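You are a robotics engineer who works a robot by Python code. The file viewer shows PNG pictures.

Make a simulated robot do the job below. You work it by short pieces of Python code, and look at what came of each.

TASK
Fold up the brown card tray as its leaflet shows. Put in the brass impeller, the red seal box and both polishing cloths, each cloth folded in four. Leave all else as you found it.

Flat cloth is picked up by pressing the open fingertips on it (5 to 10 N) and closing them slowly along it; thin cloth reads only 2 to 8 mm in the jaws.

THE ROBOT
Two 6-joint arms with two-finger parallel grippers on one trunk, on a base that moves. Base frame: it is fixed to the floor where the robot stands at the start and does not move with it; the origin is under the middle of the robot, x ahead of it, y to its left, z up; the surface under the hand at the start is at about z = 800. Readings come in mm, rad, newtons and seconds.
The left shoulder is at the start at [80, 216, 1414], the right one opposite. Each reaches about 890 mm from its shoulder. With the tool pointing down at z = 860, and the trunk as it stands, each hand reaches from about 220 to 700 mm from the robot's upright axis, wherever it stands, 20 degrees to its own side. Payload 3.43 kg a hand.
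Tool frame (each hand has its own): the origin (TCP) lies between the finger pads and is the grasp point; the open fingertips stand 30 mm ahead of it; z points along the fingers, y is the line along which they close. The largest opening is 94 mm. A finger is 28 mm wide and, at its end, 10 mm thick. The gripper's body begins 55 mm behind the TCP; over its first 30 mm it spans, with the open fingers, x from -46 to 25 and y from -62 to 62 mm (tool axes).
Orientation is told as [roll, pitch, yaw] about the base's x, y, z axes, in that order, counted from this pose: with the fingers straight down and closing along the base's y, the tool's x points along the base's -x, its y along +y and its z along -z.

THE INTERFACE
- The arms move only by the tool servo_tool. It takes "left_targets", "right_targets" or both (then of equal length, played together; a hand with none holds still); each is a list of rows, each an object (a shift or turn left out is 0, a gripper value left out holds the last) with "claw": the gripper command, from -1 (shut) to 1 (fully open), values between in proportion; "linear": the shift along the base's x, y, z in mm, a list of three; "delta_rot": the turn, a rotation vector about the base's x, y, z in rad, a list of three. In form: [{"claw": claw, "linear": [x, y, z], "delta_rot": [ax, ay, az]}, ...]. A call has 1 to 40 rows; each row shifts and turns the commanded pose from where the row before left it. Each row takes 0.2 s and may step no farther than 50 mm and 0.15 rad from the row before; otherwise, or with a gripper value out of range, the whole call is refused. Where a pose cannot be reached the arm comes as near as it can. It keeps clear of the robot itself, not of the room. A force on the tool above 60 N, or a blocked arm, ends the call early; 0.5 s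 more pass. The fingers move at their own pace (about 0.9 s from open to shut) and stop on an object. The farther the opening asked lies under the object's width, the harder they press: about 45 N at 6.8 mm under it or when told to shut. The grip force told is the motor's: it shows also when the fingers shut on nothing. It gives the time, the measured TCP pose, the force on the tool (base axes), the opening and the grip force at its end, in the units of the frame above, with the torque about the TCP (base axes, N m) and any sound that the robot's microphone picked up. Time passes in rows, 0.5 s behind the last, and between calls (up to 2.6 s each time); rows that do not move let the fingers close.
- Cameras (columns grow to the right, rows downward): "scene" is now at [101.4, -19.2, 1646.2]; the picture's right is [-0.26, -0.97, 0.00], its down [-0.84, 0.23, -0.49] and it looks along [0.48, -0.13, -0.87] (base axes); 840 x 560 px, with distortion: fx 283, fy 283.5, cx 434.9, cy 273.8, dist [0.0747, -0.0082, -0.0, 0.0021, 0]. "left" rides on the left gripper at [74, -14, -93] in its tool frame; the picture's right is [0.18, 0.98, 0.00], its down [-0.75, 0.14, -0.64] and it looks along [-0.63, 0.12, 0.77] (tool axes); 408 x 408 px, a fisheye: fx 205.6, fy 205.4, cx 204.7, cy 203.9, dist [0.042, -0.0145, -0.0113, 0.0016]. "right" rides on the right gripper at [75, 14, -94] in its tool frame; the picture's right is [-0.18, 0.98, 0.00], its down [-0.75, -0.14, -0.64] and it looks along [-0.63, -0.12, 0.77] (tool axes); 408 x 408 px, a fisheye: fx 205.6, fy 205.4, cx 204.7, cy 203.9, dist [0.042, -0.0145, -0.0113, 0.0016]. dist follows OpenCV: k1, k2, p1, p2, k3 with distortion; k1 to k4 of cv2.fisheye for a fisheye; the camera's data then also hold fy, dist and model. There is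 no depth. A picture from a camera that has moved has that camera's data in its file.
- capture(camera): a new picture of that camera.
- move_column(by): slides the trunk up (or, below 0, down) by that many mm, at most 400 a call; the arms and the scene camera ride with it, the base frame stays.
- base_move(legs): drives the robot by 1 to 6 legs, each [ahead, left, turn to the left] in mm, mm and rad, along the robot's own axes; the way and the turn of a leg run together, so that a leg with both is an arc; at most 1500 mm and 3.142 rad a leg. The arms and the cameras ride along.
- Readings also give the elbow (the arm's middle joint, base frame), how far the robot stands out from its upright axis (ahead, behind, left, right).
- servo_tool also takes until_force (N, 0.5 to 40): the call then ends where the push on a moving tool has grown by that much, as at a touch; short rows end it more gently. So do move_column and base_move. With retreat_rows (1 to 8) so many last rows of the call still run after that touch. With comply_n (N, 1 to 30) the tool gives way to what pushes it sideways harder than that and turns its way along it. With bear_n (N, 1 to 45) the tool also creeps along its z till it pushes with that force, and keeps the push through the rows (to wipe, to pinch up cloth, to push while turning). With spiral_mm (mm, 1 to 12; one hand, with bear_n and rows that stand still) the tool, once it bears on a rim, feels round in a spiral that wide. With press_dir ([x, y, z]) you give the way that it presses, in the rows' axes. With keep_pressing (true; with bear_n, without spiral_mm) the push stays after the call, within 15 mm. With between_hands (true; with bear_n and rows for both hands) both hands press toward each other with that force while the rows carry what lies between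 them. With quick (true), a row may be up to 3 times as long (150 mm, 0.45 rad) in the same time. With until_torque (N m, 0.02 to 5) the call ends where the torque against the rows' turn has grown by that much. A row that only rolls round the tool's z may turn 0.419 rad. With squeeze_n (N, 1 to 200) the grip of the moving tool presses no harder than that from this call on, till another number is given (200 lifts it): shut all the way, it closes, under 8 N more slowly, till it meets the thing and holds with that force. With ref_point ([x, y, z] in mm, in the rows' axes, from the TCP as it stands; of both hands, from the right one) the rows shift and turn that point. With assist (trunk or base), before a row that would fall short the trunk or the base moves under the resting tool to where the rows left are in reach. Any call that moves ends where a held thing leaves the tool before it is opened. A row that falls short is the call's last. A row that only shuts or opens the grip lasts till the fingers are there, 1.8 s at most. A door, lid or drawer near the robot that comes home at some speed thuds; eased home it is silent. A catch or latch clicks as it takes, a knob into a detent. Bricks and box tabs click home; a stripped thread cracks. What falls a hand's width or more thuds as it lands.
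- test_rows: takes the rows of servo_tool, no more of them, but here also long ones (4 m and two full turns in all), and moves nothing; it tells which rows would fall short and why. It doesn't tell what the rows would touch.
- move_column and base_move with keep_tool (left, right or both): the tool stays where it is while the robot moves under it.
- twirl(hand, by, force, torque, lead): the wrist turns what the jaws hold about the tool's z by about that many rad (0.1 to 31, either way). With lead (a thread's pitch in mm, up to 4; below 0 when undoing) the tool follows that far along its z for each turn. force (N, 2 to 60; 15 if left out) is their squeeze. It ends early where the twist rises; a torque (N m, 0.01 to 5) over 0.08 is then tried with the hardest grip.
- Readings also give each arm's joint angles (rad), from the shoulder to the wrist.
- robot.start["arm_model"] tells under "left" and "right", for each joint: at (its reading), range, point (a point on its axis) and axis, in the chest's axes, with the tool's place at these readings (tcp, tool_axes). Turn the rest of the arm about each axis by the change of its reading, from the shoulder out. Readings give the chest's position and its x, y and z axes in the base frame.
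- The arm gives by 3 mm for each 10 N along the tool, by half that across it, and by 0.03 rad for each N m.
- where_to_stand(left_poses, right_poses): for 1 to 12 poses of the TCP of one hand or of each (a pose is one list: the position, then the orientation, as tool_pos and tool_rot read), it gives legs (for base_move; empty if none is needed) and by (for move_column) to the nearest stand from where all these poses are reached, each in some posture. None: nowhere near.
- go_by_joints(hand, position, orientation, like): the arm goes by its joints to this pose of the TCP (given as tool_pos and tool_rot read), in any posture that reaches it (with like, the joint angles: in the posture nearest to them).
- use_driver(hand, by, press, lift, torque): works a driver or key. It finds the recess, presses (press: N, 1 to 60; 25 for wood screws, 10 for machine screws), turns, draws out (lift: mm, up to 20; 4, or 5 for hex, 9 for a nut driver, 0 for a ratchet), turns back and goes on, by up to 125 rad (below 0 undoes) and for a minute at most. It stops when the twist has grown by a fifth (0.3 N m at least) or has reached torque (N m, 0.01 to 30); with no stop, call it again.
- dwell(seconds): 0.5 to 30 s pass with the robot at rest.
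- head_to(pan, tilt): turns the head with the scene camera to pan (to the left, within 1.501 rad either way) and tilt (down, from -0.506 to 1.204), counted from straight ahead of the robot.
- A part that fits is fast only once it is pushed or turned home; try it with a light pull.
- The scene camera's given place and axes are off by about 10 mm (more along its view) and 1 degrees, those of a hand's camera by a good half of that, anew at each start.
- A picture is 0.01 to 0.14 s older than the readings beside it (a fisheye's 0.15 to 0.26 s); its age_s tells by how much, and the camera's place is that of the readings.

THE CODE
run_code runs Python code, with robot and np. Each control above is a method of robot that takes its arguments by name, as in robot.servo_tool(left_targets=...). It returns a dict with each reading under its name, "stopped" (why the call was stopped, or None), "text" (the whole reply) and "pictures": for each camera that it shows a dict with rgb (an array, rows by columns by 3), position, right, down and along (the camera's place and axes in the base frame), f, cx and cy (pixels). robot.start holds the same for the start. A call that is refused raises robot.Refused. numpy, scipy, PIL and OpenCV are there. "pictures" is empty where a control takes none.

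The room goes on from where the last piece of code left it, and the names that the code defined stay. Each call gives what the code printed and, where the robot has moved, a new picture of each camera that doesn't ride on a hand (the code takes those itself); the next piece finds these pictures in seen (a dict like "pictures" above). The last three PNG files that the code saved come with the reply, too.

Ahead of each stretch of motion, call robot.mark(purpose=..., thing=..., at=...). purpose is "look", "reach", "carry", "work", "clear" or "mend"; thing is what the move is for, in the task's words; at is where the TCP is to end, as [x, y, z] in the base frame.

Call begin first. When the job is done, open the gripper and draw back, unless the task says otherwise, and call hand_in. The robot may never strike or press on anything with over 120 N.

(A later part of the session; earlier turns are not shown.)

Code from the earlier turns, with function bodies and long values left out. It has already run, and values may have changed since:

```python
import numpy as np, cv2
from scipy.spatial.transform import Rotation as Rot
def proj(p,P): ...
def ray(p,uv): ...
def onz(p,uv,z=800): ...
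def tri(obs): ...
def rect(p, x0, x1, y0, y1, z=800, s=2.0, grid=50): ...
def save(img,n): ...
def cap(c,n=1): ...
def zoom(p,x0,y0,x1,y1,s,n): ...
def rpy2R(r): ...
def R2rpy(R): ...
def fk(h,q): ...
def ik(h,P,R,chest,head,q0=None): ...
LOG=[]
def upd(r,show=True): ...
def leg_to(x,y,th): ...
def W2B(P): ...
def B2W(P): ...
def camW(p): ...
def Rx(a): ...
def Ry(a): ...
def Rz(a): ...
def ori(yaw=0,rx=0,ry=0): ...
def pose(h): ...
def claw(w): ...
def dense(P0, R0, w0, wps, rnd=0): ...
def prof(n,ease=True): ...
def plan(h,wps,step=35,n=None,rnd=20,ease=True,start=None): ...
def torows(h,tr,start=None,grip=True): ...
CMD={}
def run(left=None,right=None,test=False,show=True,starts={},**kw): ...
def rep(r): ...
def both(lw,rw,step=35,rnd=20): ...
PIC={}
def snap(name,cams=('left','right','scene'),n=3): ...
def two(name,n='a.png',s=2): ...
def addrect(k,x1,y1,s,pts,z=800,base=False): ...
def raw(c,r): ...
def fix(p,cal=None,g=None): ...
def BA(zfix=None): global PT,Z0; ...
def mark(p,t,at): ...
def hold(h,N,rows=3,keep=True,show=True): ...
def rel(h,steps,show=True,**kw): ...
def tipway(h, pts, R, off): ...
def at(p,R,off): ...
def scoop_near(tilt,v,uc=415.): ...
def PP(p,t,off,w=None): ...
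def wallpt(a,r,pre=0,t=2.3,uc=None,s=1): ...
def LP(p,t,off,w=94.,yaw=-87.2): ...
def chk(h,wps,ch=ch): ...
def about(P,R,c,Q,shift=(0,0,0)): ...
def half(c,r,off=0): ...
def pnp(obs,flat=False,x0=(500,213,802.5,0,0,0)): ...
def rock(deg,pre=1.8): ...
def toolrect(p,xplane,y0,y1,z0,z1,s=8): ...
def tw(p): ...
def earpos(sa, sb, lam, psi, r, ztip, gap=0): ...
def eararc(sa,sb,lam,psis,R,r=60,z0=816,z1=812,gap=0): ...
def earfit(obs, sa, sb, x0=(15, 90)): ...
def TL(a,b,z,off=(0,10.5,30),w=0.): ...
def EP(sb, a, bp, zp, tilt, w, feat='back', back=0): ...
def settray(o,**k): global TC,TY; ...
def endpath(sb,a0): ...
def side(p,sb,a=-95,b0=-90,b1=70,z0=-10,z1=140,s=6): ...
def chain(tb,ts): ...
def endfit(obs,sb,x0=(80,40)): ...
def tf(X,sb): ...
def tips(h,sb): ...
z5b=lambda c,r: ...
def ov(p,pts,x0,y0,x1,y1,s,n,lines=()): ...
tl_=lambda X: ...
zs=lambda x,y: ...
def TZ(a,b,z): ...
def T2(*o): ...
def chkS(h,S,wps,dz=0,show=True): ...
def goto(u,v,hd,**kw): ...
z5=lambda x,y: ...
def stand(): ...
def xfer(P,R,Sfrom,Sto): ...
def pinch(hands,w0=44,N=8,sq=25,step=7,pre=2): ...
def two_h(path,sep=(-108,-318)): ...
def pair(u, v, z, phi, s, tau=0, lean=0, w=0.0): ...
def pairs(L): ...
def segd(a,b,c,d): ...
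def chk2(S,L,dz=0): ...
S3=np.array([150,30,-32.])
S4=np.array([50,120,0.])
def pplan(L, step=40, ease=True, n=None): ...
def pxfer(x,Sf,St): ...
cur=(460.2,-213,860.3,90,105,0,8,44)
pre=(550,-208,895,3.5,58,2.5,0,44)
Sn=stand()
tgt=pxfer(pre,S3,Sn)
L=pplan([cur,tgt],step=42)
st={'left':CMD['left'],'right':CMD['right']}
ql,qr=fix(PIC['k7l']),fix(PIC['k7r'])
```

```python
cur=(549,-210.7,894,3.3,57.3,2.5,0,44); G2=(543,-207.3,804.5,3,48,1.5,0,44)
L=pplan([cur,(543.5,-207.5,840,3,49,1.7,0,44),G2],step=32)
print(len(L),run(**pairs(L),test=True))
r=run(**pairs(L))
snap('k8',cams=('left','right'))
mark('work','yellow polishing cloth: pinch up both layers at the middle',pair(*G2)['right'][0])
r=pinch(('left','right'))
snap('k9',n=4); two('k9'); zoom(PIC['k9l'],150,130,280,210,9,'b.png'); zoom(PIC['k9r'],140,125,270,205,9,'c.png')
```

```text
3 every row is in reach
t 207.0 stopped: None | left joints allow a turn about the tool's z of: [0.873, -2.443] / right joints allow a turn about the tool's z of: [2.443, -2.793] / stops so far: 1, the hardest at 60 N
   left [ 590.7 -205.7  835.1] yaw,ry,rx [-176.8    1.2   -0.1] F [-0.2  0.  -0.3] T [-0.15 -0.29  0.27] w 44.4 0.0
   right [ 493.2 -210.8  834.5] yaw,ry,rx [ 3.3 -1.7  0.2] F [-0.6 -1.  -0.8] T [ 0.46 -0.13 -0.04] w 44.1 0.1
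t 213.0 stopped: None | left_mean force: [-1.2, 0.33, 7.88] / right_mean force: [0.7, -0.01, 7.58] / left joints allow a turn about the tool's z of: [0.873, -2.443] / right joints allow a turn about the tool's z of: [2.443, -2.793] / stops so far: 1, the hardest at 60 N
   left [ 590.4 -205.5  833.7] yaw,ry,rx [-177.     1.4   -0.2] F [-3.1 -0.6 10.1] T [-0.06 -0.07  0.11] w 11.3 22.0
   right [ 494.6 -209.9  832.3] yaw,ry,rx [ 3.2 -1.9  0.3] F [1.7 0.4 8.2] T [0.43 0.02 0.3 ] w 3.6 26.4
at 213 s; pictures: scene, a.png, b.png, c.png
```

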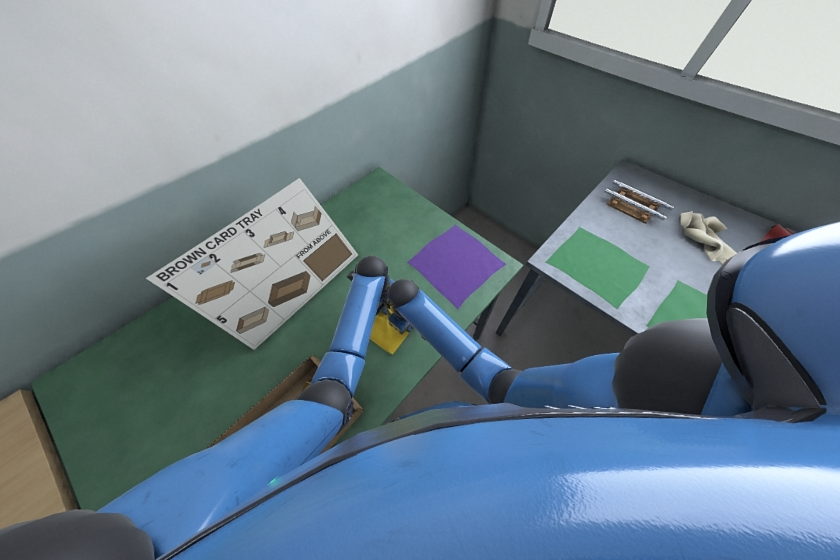

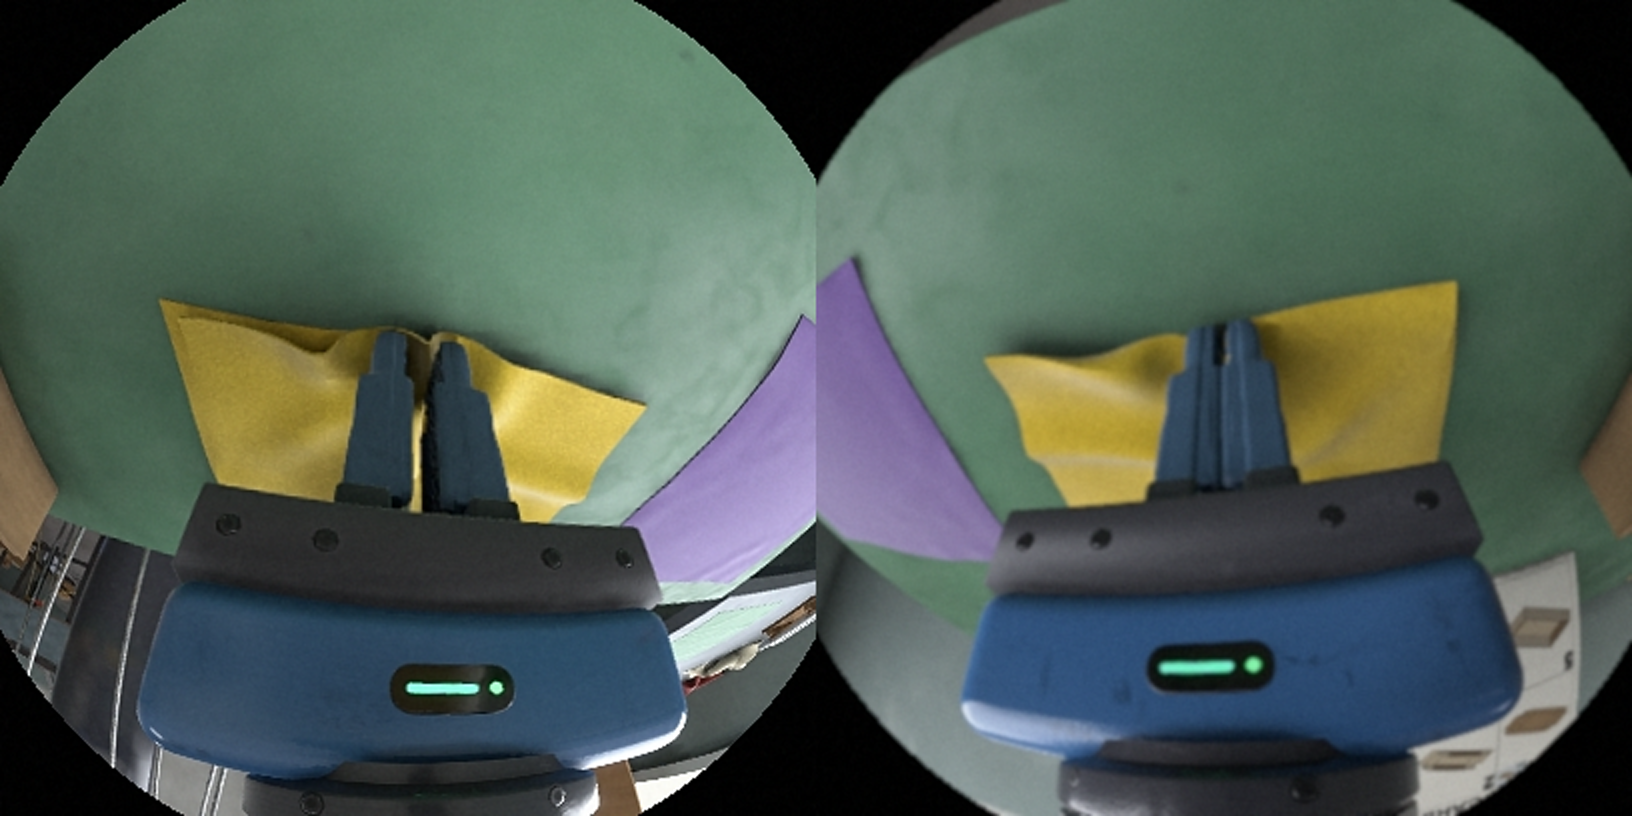

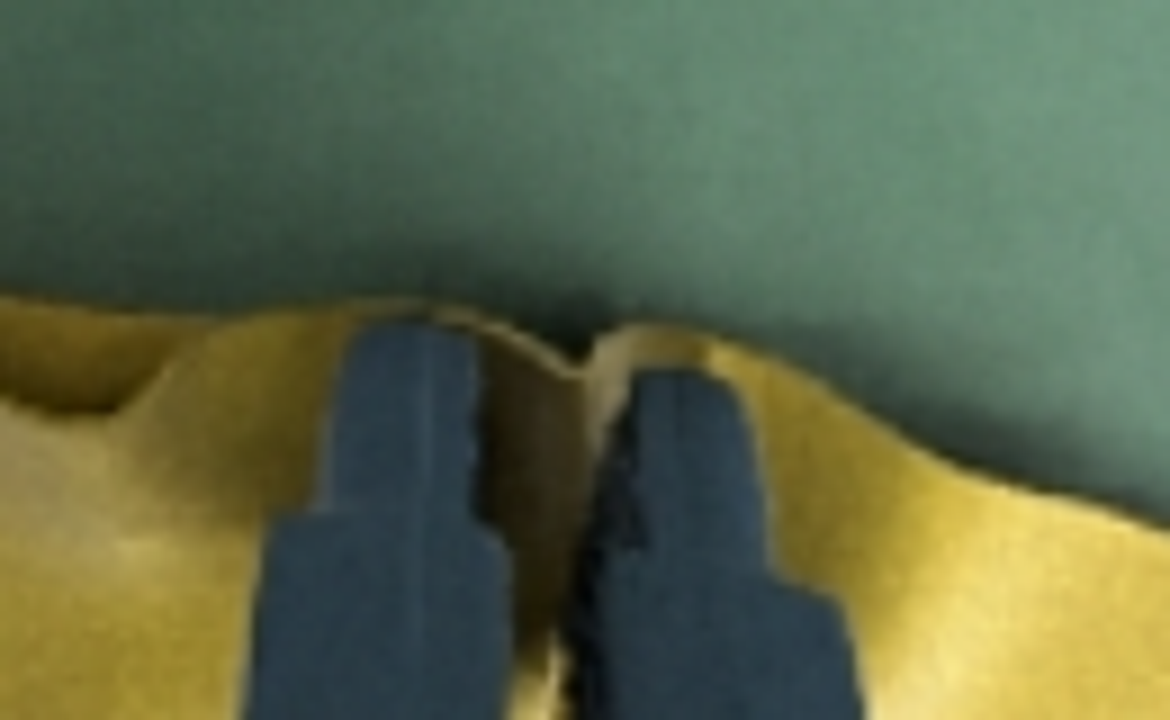

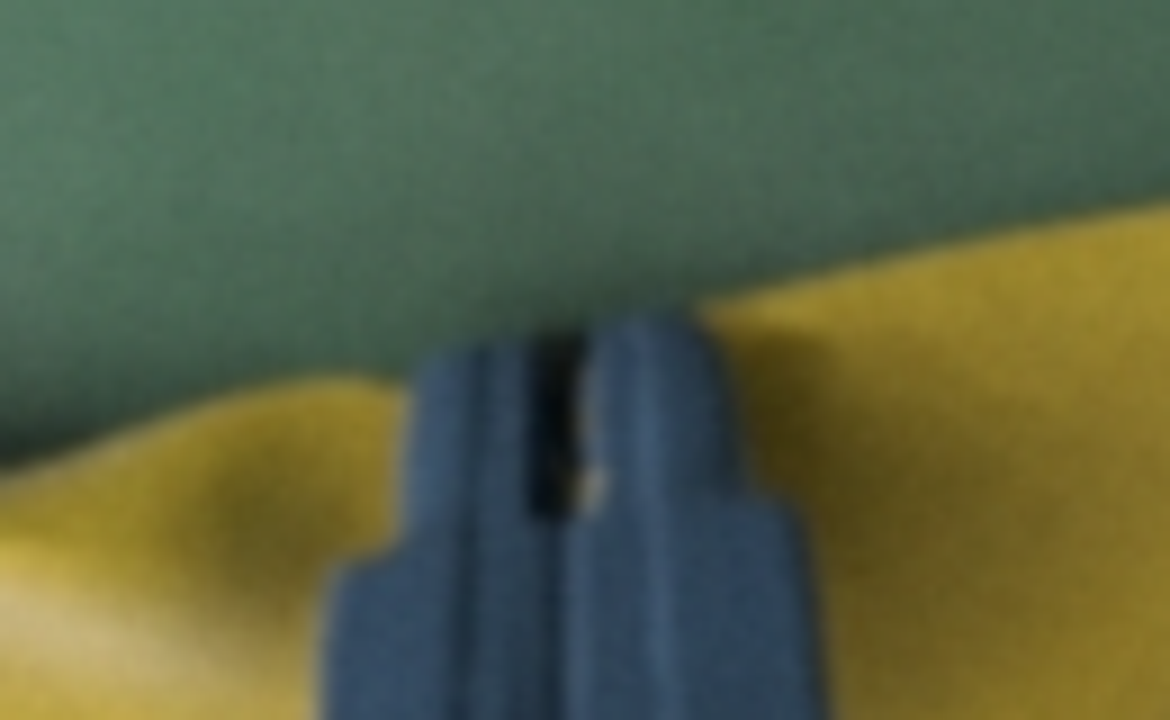

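```python
ql,qr=fix(PIC['k9l']),fix(PIC['k9r'])
for nm,q,c,o in [('FL bottom',ql,(160,299),0),('FL top',ql,(180,318),0),('FR',ql,(646,405),0),('NR',qr,(985,357),816),('NL',qr,(1456,281),816)]:
    print(nm,onz(q,half(*c,o),803).round(1))
snap('k9',cams=('left',),n=8); p=PIC['k9l']['rgb'].astype(float)
g=(np.clip(p/255,0,1)**0.55*255).astype(np.uint8)
zoom(g,185,150,240,260,10,'a.png'); zoom(g,70,135,335,270,5,'b.png')
print(LOG[-1]['text'][:400])
```

```text
FL bottom [[ 600.2 -100.   803. ]]
FL top [[ 592.8 -108.5  803. ]]
FR [[ 596.1 -313.4  803. ]]
NR [[ 479.5 -313.2  803. ]]
NL [[ 470.5 -120.1  803. ]]
time: 213.0
left_tool_pos: [477.7, -403.2, 833.7]
left_tool_rot: [0.002, -0.024, 2.828]
left_wrist_force: [-3.1, 0.5, 10.1]
left_mean force: [-1.2, 0.33, 7.88]
left_torque: [-0.08, -0.04, 0.11]
left_width: 11.3
left_finger_force: 22.0
left_joint angles: [-0.401, 0.293, 0.0, 1.269, 0.023, -1.574, -2.122]
left_elbow: [409.0, -97.0, 1078.0]
right_tool_pos: [386.7, -373.0, 832.3]
right_tool_rot: [0.00
at 213 s; pictures: a.png, b.png
```

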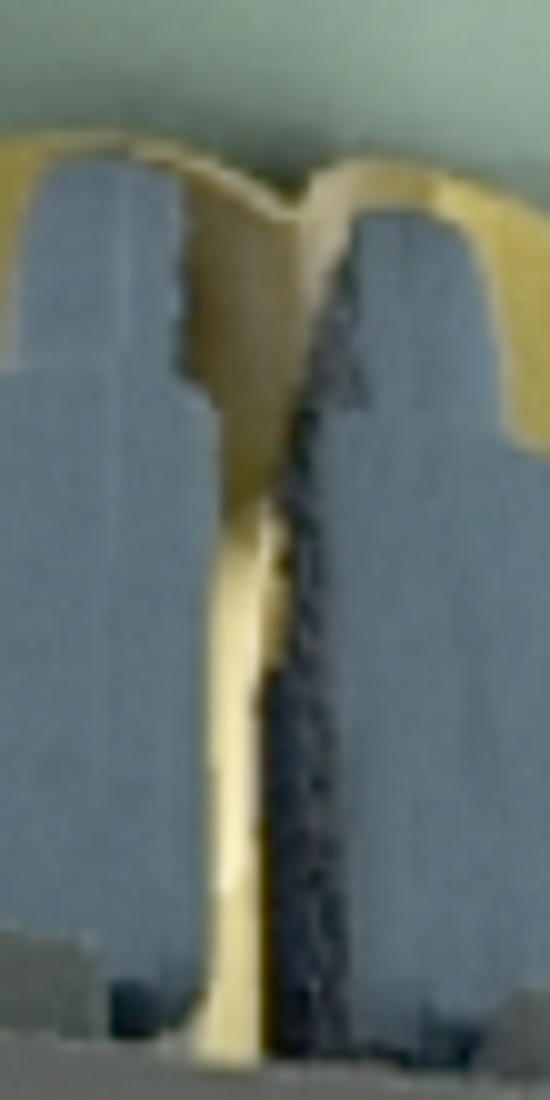

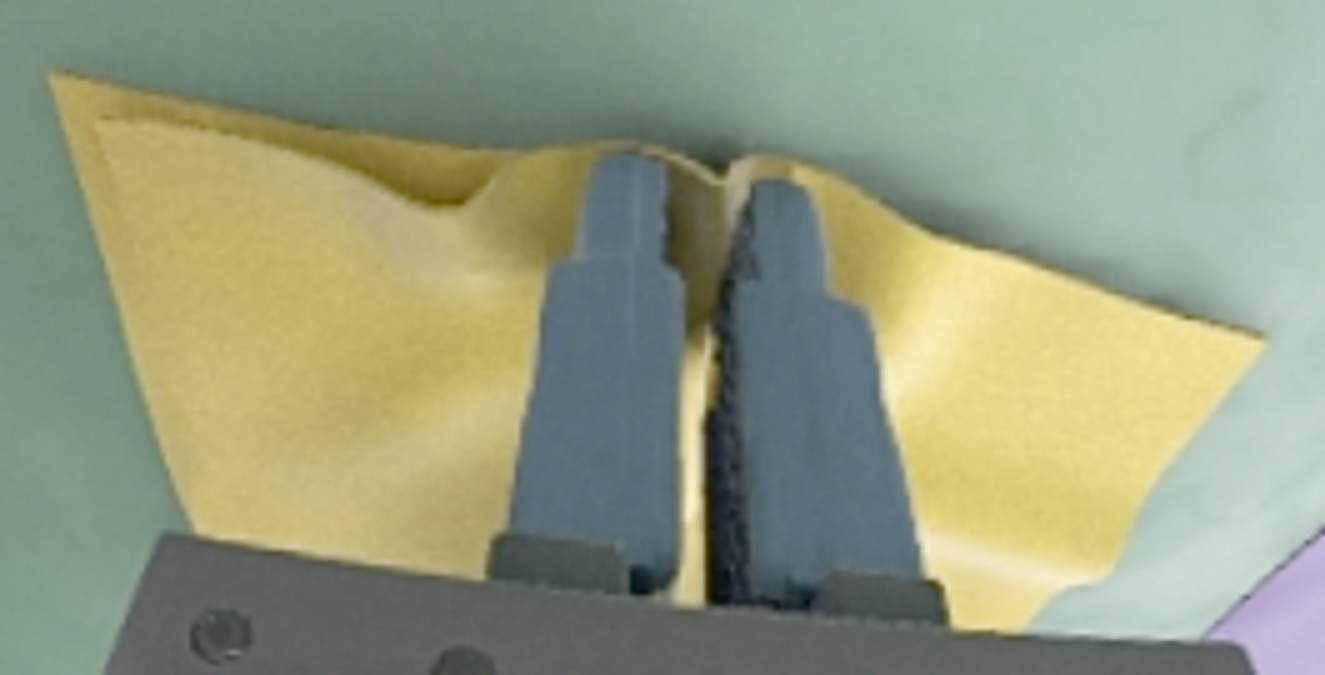

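```python
st={h:(pose(h)[0]+[0,0,-3.7],pair(*G2)[h][1],0) for h in ('left','right')}
g=lambda z,s=48,tau=1.5:(542.5,-207.7,z,3,s,tau,0,0)
L=[g(801.5),g(802),g(802.5),g(808),g(820),g(838)]
P_=pairs(L); a={h+'_targets':torows(h,P_[h],st[h]) for h in P_}
for h in a:
    for row in a[h]: row['claw']=-1
mark('work','yellow polishing cloth: fold in four',pair(*g(915))['right'][0])
r=robot.servo_tool(**a,squeeze_n=45); upd(r,False); rep(r)
for h in P_: CMD[h]=P_[h][-1]
snap('m1',n=4); two('m1'); zoom(PIC['m1s'],320,250,460,380,7,'b.png')
```

```text
t 214.6 stopped: None | left joints allow a turn about the tool's z of: [0.873, -2.443] / right joints allow a turn about the tool's z of: [2.443, -2.793] / stops so far: 1, the hardest at 60 N
   left [ 589.7 -204.9  867.1] yaw,ry,rx [-177.1    1.7    0.1] F [-6.4 -0.4 -0.3] T [-0.16 -0.22  0.24] w 4.0 44.7
   right [ 494.  -210.4  868.2] yaw,ry,rx [ 3.1 -1.9 -0.1] F [ 6.4  0.3 -1.3] T [ 0.39 -0.09  0.06] w 3.2 45.1
at 215 s; pictures: scene, a.png, b.png
```

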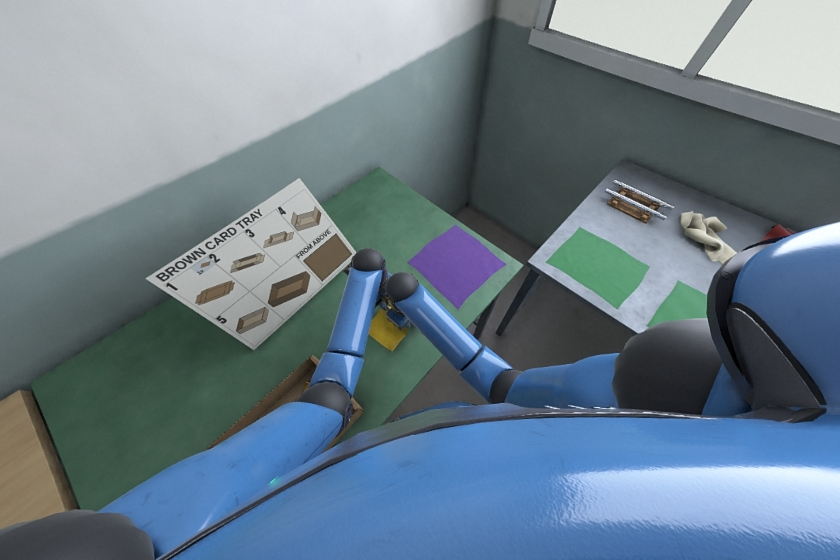

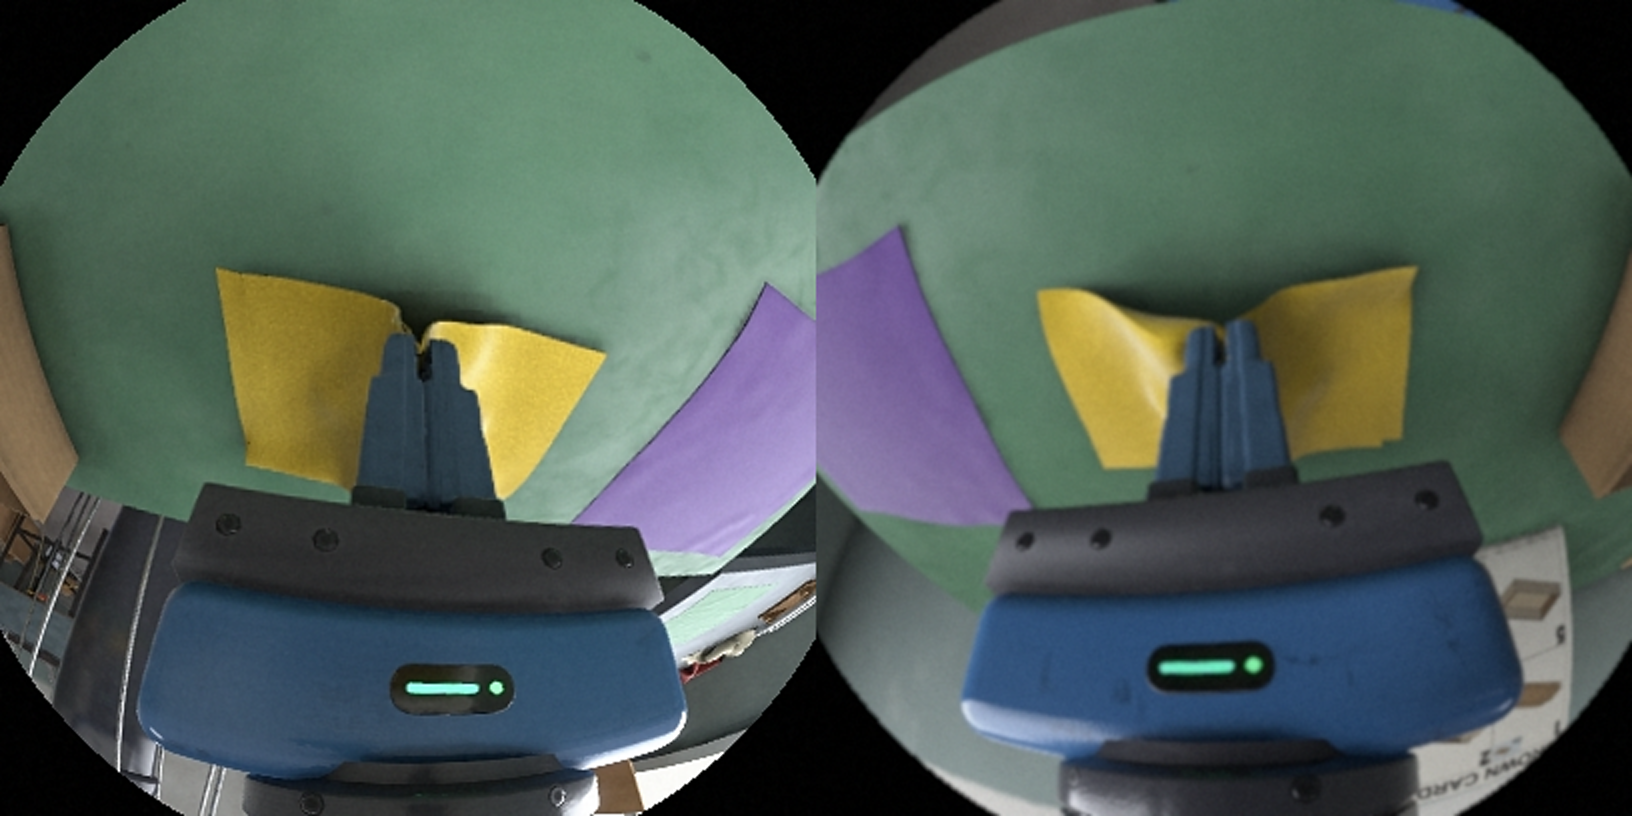

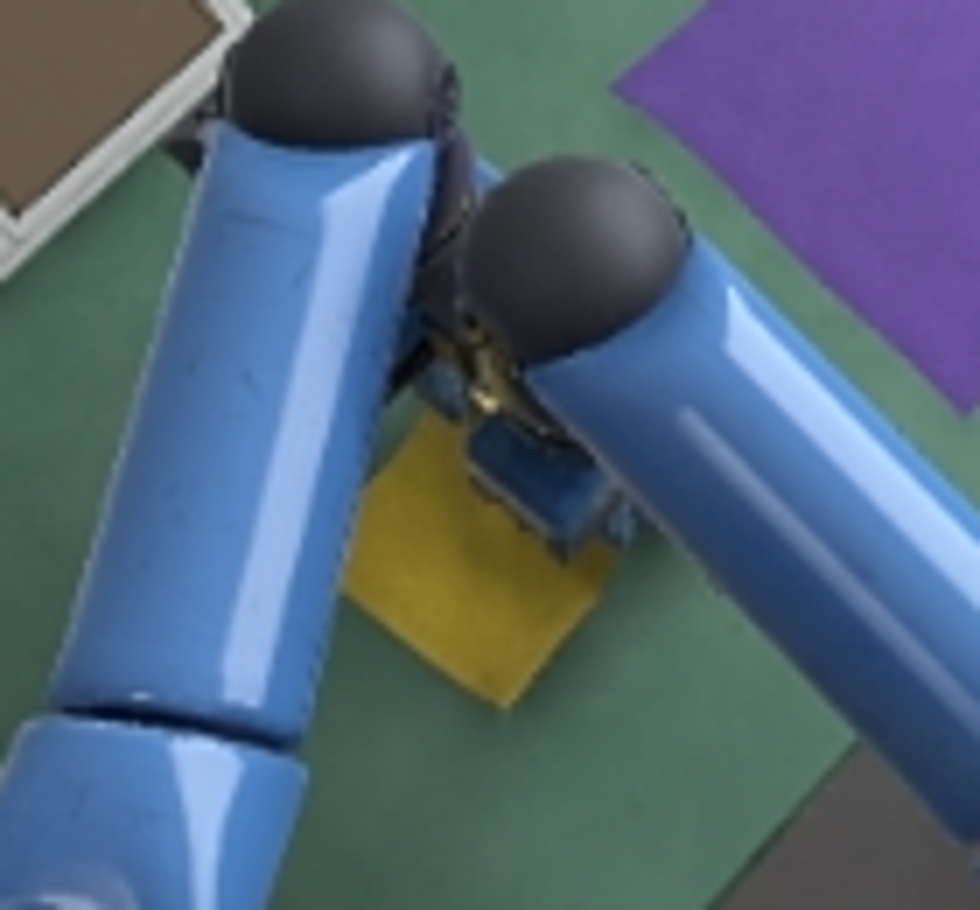

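```python
def gam(p,g=.6): return (np.clip(p['rgb']/255.,0,1)**g*255).astype(np.uint8)
zoom(gam(PIC['m1l']),95,120,315,260,6,'a.png'); zoom(gam(PIC['m1r']),100,120,320,250,6,'b.png')
ql,qr=fix(PIC['m1l']),fix(PIC['m1r'])
for nm,q,c,o in [('FL',ql,(215,268),0),('FR',ql,(606,353),0),('NR',qr,(1038,291),816),('NL',qr,(1417,266),816)]:
    print(nm,onz(q,half(*c,o),803).round(1))
```

```text
FL [[ 599.5 -108.9  803. ]]
FR [[ 599.  -300.6  803. ]]
NR [[ 469.6 -297.6  803. ]]
NL [[ 479.4 -121.7  803. ]]
at 215 s; pictures: a.png, b.png
```

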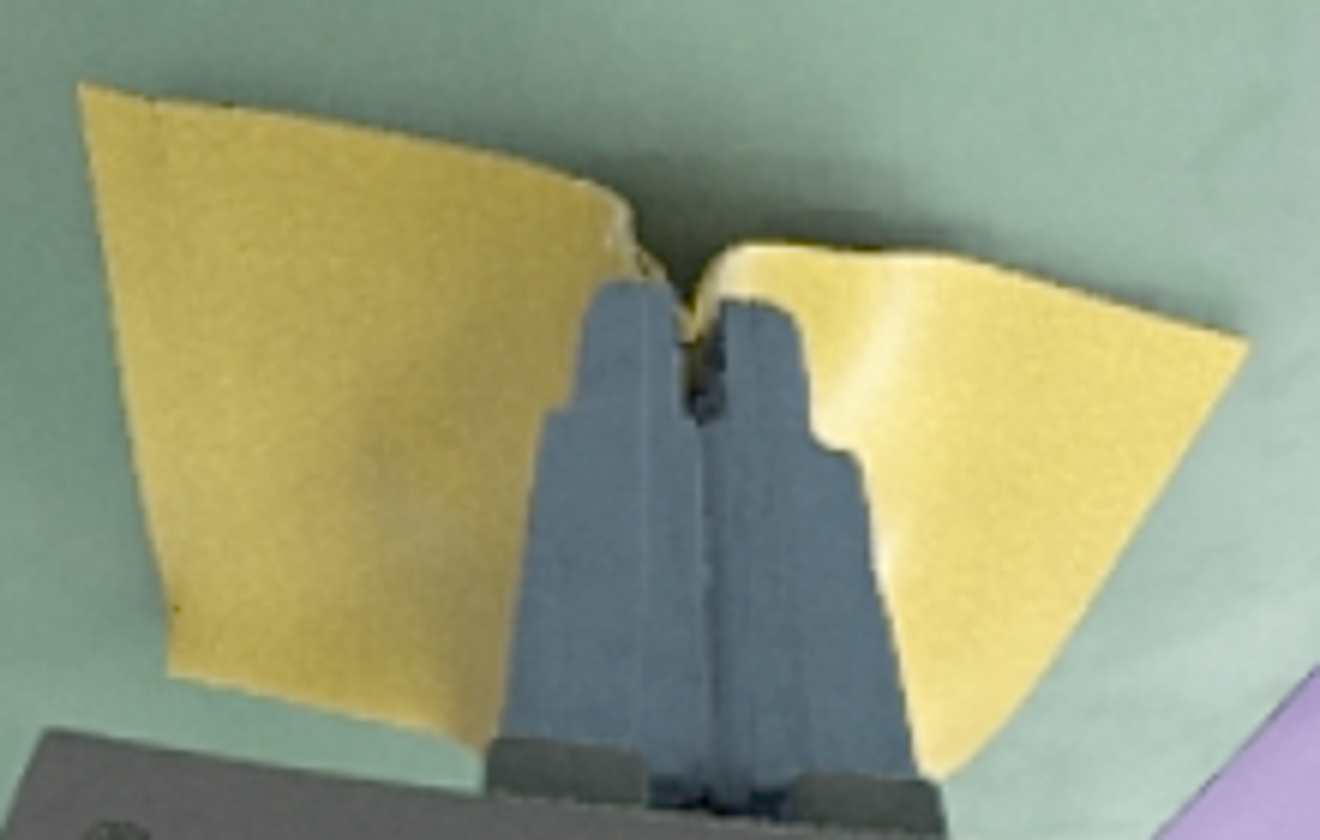

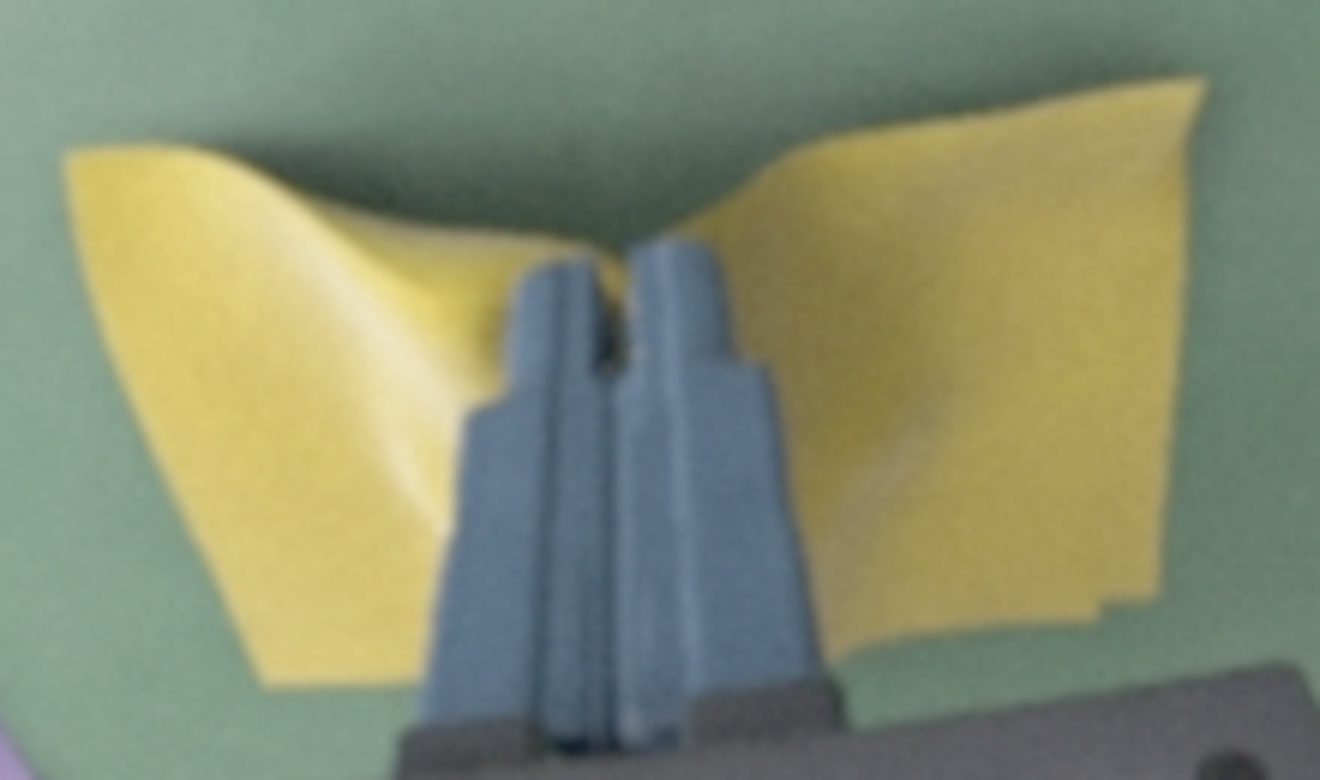

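```python
Sn=stand(); top=(560,214,990,90,47.3,1.8,17,0); tgt=pxfer(top,S4,Sn); print(np.round(tgt,1))
L=pplan([g(838),g(880,47.3),(543,-207.5,918,4,47.3,1.8,1,0),(570,-198,962,24,47.3,1.8,9,0),tgt],step=32)
st={'left':CMD['left'],'right':CMD['right']}
print(len(L),run(**pairs(L),starts=st,test=True)); chk2(Sn,L[::2])
```

```text
[ 634.8 -162.3  990.    57.6   47.3    1.8   17.     0. ]
14 every row is in reach
(np.float64(542.5), np.float64(-207.7), np.float64(851.439665673993), np.float64(3.0), np.float64(47.67296468060636), np.float64(1.5), np.float64(0.0), np.float64(0.0)) clear 92 l e0 q[-0.41  0.29  1.42  0.02 -1.73 -2.11] r e0 q[-0.51  0.08  1.71  0.   -1.76 -0.11]
(np.float64(542.7451649562414), np.float64(-207.60168196900634), np.float64(907.3900367519642), np.float64(3.505115941751849), np.float64(47.3), np.float64(1.7204930142183623), np.float64(0.5340468816492936), np.float64(0.0)) clear 93 l e0 q[-0.4   0.3   1.58  0.03 -1.89 -2.1 ] r e0 q[-0.51  0.1   1.85 -0.01 -1.92 -0.12]
(np.float64(550.2551817668918), np.float64(-205.10351118364943), np.float64(941.5716088884749), np.float64(10.091833293088293), np.float64(47.3), np.float64(1.8), np.float64(3.939267276366663), np.float64(0.0)) clear 98 l e0 q[-0.37  0.29  1.72  0.06 -1.95 -2.01] r e0 q[-0.54  0.14  1.91 -0.07 -2.01 -0.23]
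(np.float64(568.236548257562), np.float64(-198.70259432304567), np.float64(960.5651637800191), np.float64(22.855680755885235), np.float64(47.3), np.float64(1.8), np.float64(8.64072670604418), np.float64(0.0)) clear 102 l e0 q[-0.31  0.24  1.84  0.08 -1.94 -1.84] r e0 q[-0.57  0.19  1.91 -0.14 -2.01 -0.46]
(np.float64(586.4079214999186), np.float64(-190.37493428475193), np.float64(973.9157895425176), np.float64(33.79036535522481), np.float64(47.3), np.float64(1.8), np.float64(11.858341025845348), np.float64(0.0)) clear 102 l e0 q[-0.27  0.2   1.93  0.07 -1.93 -1.69] r e0 q[-0.59  0.23  1.89 -0.17 -1.98 -0.65]
(np.float64(607.5266019907352), np.float64(-178.72517984447762), np.float64(984.5877297121145), np.float64(44.865980854515904), np.float64(47.3), np.float64(1.8), np.float64(14.63431997530626), np.float64(0.0)) clear 102 l e0 q[-0.23  0.17  2.    0.03 -1.91 -1.55] r e0 q[-0.6   0.27  1.86 -0.17 -1.93 -0.83]
(np.float64(629.0228972894032), np.float64(-165.81011109094743), np.float64(989.6529483896393), np.float64(55.007555986515996), np.float64(47.3), np.float64(1.8), np.float64(16.604037157220937), np.float64(0.0)) clear 102 l e0 q[-0.2   0.15  2.04 -0.01 -1.9  -1.43] r e0 q[-0.6   0.31  1.81 -0.15 -1.86 -0.99]
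at 215 s; pictures: scene
```

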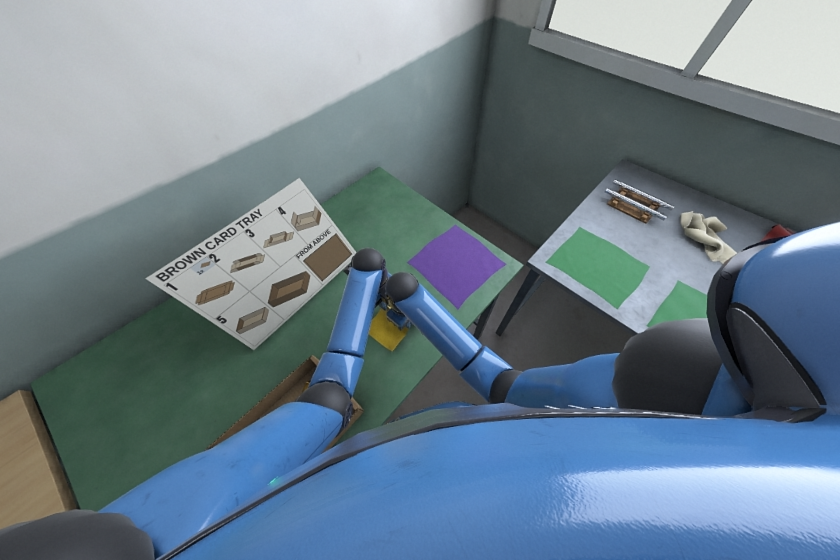

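```python
L=pplan([g(838),g(880,47.3),(543,-207.5,918,4,47.3,1.8,1,0),(572,-198,948,24,47.3,1.8,11,0),tgt],step=32)
print(len(L),run(**pairs(L),starts=st,test=True))
mark('carry','yellow polishing cloth',pair(*tgt)['right'][0])
r=run(**pairs(L),starts=st)
snap('m2',n=4); two('m2'); zoom(PIC['m2s'],280,200,440,350,6,'b.png')
```

```text
14 every row is in reach
t 218.0 stopped: None | left joints allow a turn about the tool's z of: [1.571, -2.443] / right joints allow a turn about the tool's z of: [2.443, -1.92] / stops so far: 1, the hardest at 60 N
   left [ 652.9 -117.1 1018.1] yaw,ry,rx [-124.3  -13.1  -10.9] F [-4.8 -4.7 -0.6] T [-0.29 -0.44  0.11] w 3.9 44.6
   right [ 600.8 -197.1 1018.5] yaw,ry,rx [ 56.5 -15.5  -7.5] F [ 4.   3.7 -3.1] T [ 0.35 -0.1   0.18] w 3.2 44.6
at 219 s; pictures: scene, a.png, b.png
```

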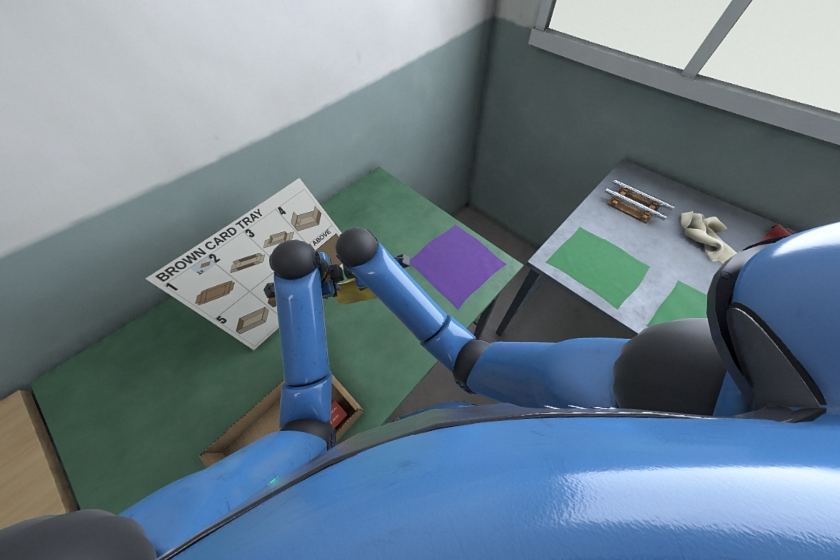

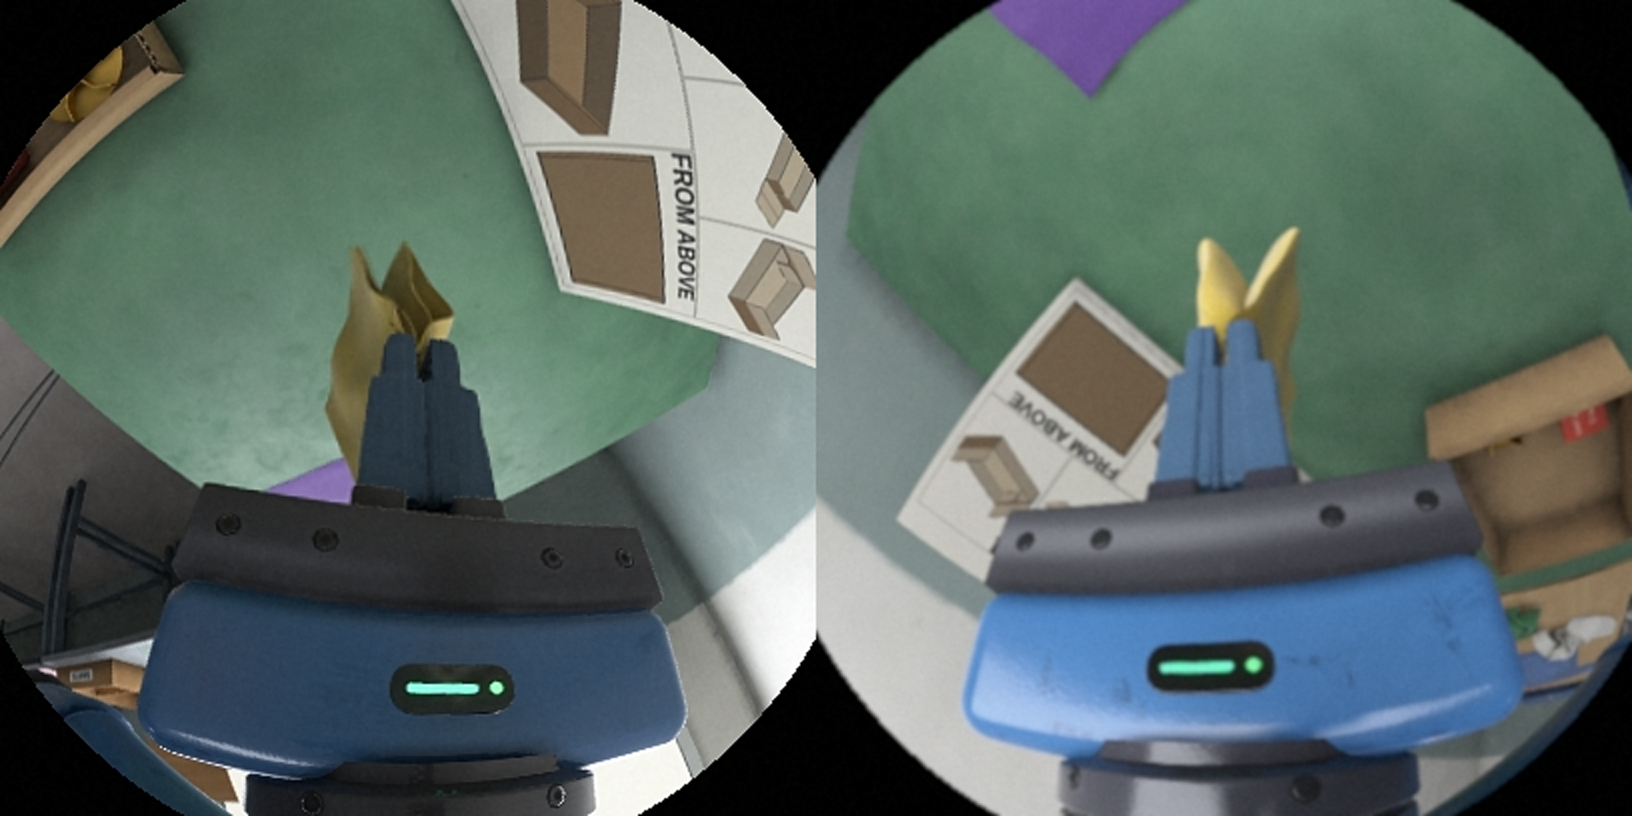

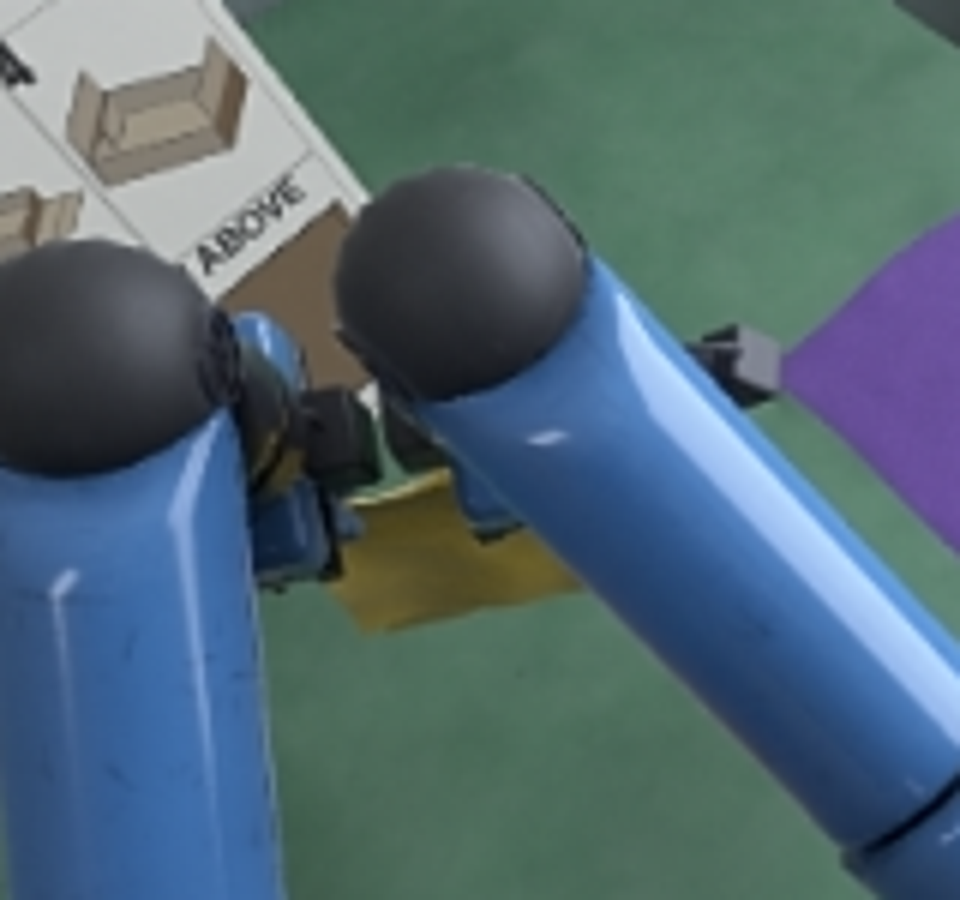

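```python
ql,qr=fix(PIC['m2l']),fix(PIC['m2r'])
for h,q,cs,o in (('left',ql,[(353,246),(404,240)],0),('right',qr,[(1204,238),(1296,227)],816)):
    P,R=pose(h); n=R[:,0]*[1,1,0]; n/=np.linalg.norm(n); tip=P+R@[0,0,30]
    for c in cs:
        d=ray(q,half(*c,o))[0]; C=np.array(q['position'])
        print(h,c,[(off,(C+d*((tip-C)@n+off)/(d@n)).round().tolist()) for off in (10,15,20,25)])
print(tri([(ql,half(353,246)),(PIC['m2s'],(280+365/6,200+632/6))]))
```

```text
left (353, 246) [(10, [659.0, -110.0, 885.0]), (15, [659.0, -104.0, 899.0]), (20, [659.0, -98.0, 912.0]), (25, [660.0, -93.0, 926.0])]
left (404, 240) [(10, [688.0, -130.0, 868.0]), (15, [687.0, -123.0, 883.0]), (20, [685.0, -116.0, 897.0]), (25, [684.0, -109.0, 912.0])]
right (1204, 238) [(10, [642.0, -233.0, 882.0]), (15, [634.0, -234.0, 896.0]), (20, [626.0, -235.0, 910.0]), (25, [619.0, -236.0, 924.0])]
right (1296, 227) [(10, [594.0, -203.0, 874.0]), (15, [589.0, -206.0, 888.0]), (20, [584.0, -209.0, 903.0]), (25, [580.0, -212.0, 918.0])]
[ 655.13 -102.67  885.86]
at 219 s; pictures: none, as the robot has not moved
```

```python
mark('carry','yellow polishing cloth',pair(*top)['right'][0])
r=goto(*S4)
snap('m3',n=4); two('m3'); zoom(PIC['m3s'],280,200,520,380,4.5,'b.png')
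```

```text
leg [-126.03   56.35    0.57]
t 220.7 stopped: None | stops so far: 1, the hardest at 60 N
   left [ 546.6  263.3 1019.4] yaw,ry,rx [-90.9 -17.1  -2. ] F [-0.3 -4.3  0. ] T [ 0.12 -0.14  0.02] w 3.9 44.5
   right [ 545.4  168.3 1019.7] yaw,ry,rx [ 90.3 -17.2   2. ] F [ 1.3  5.8 -1.3] T [ 0.37  0.42 -0.03] w 3.1 45.0
now [ 47.6 117.8   0. ] -0.3
at 222 s; pictures: scene, a.png, b.png
```

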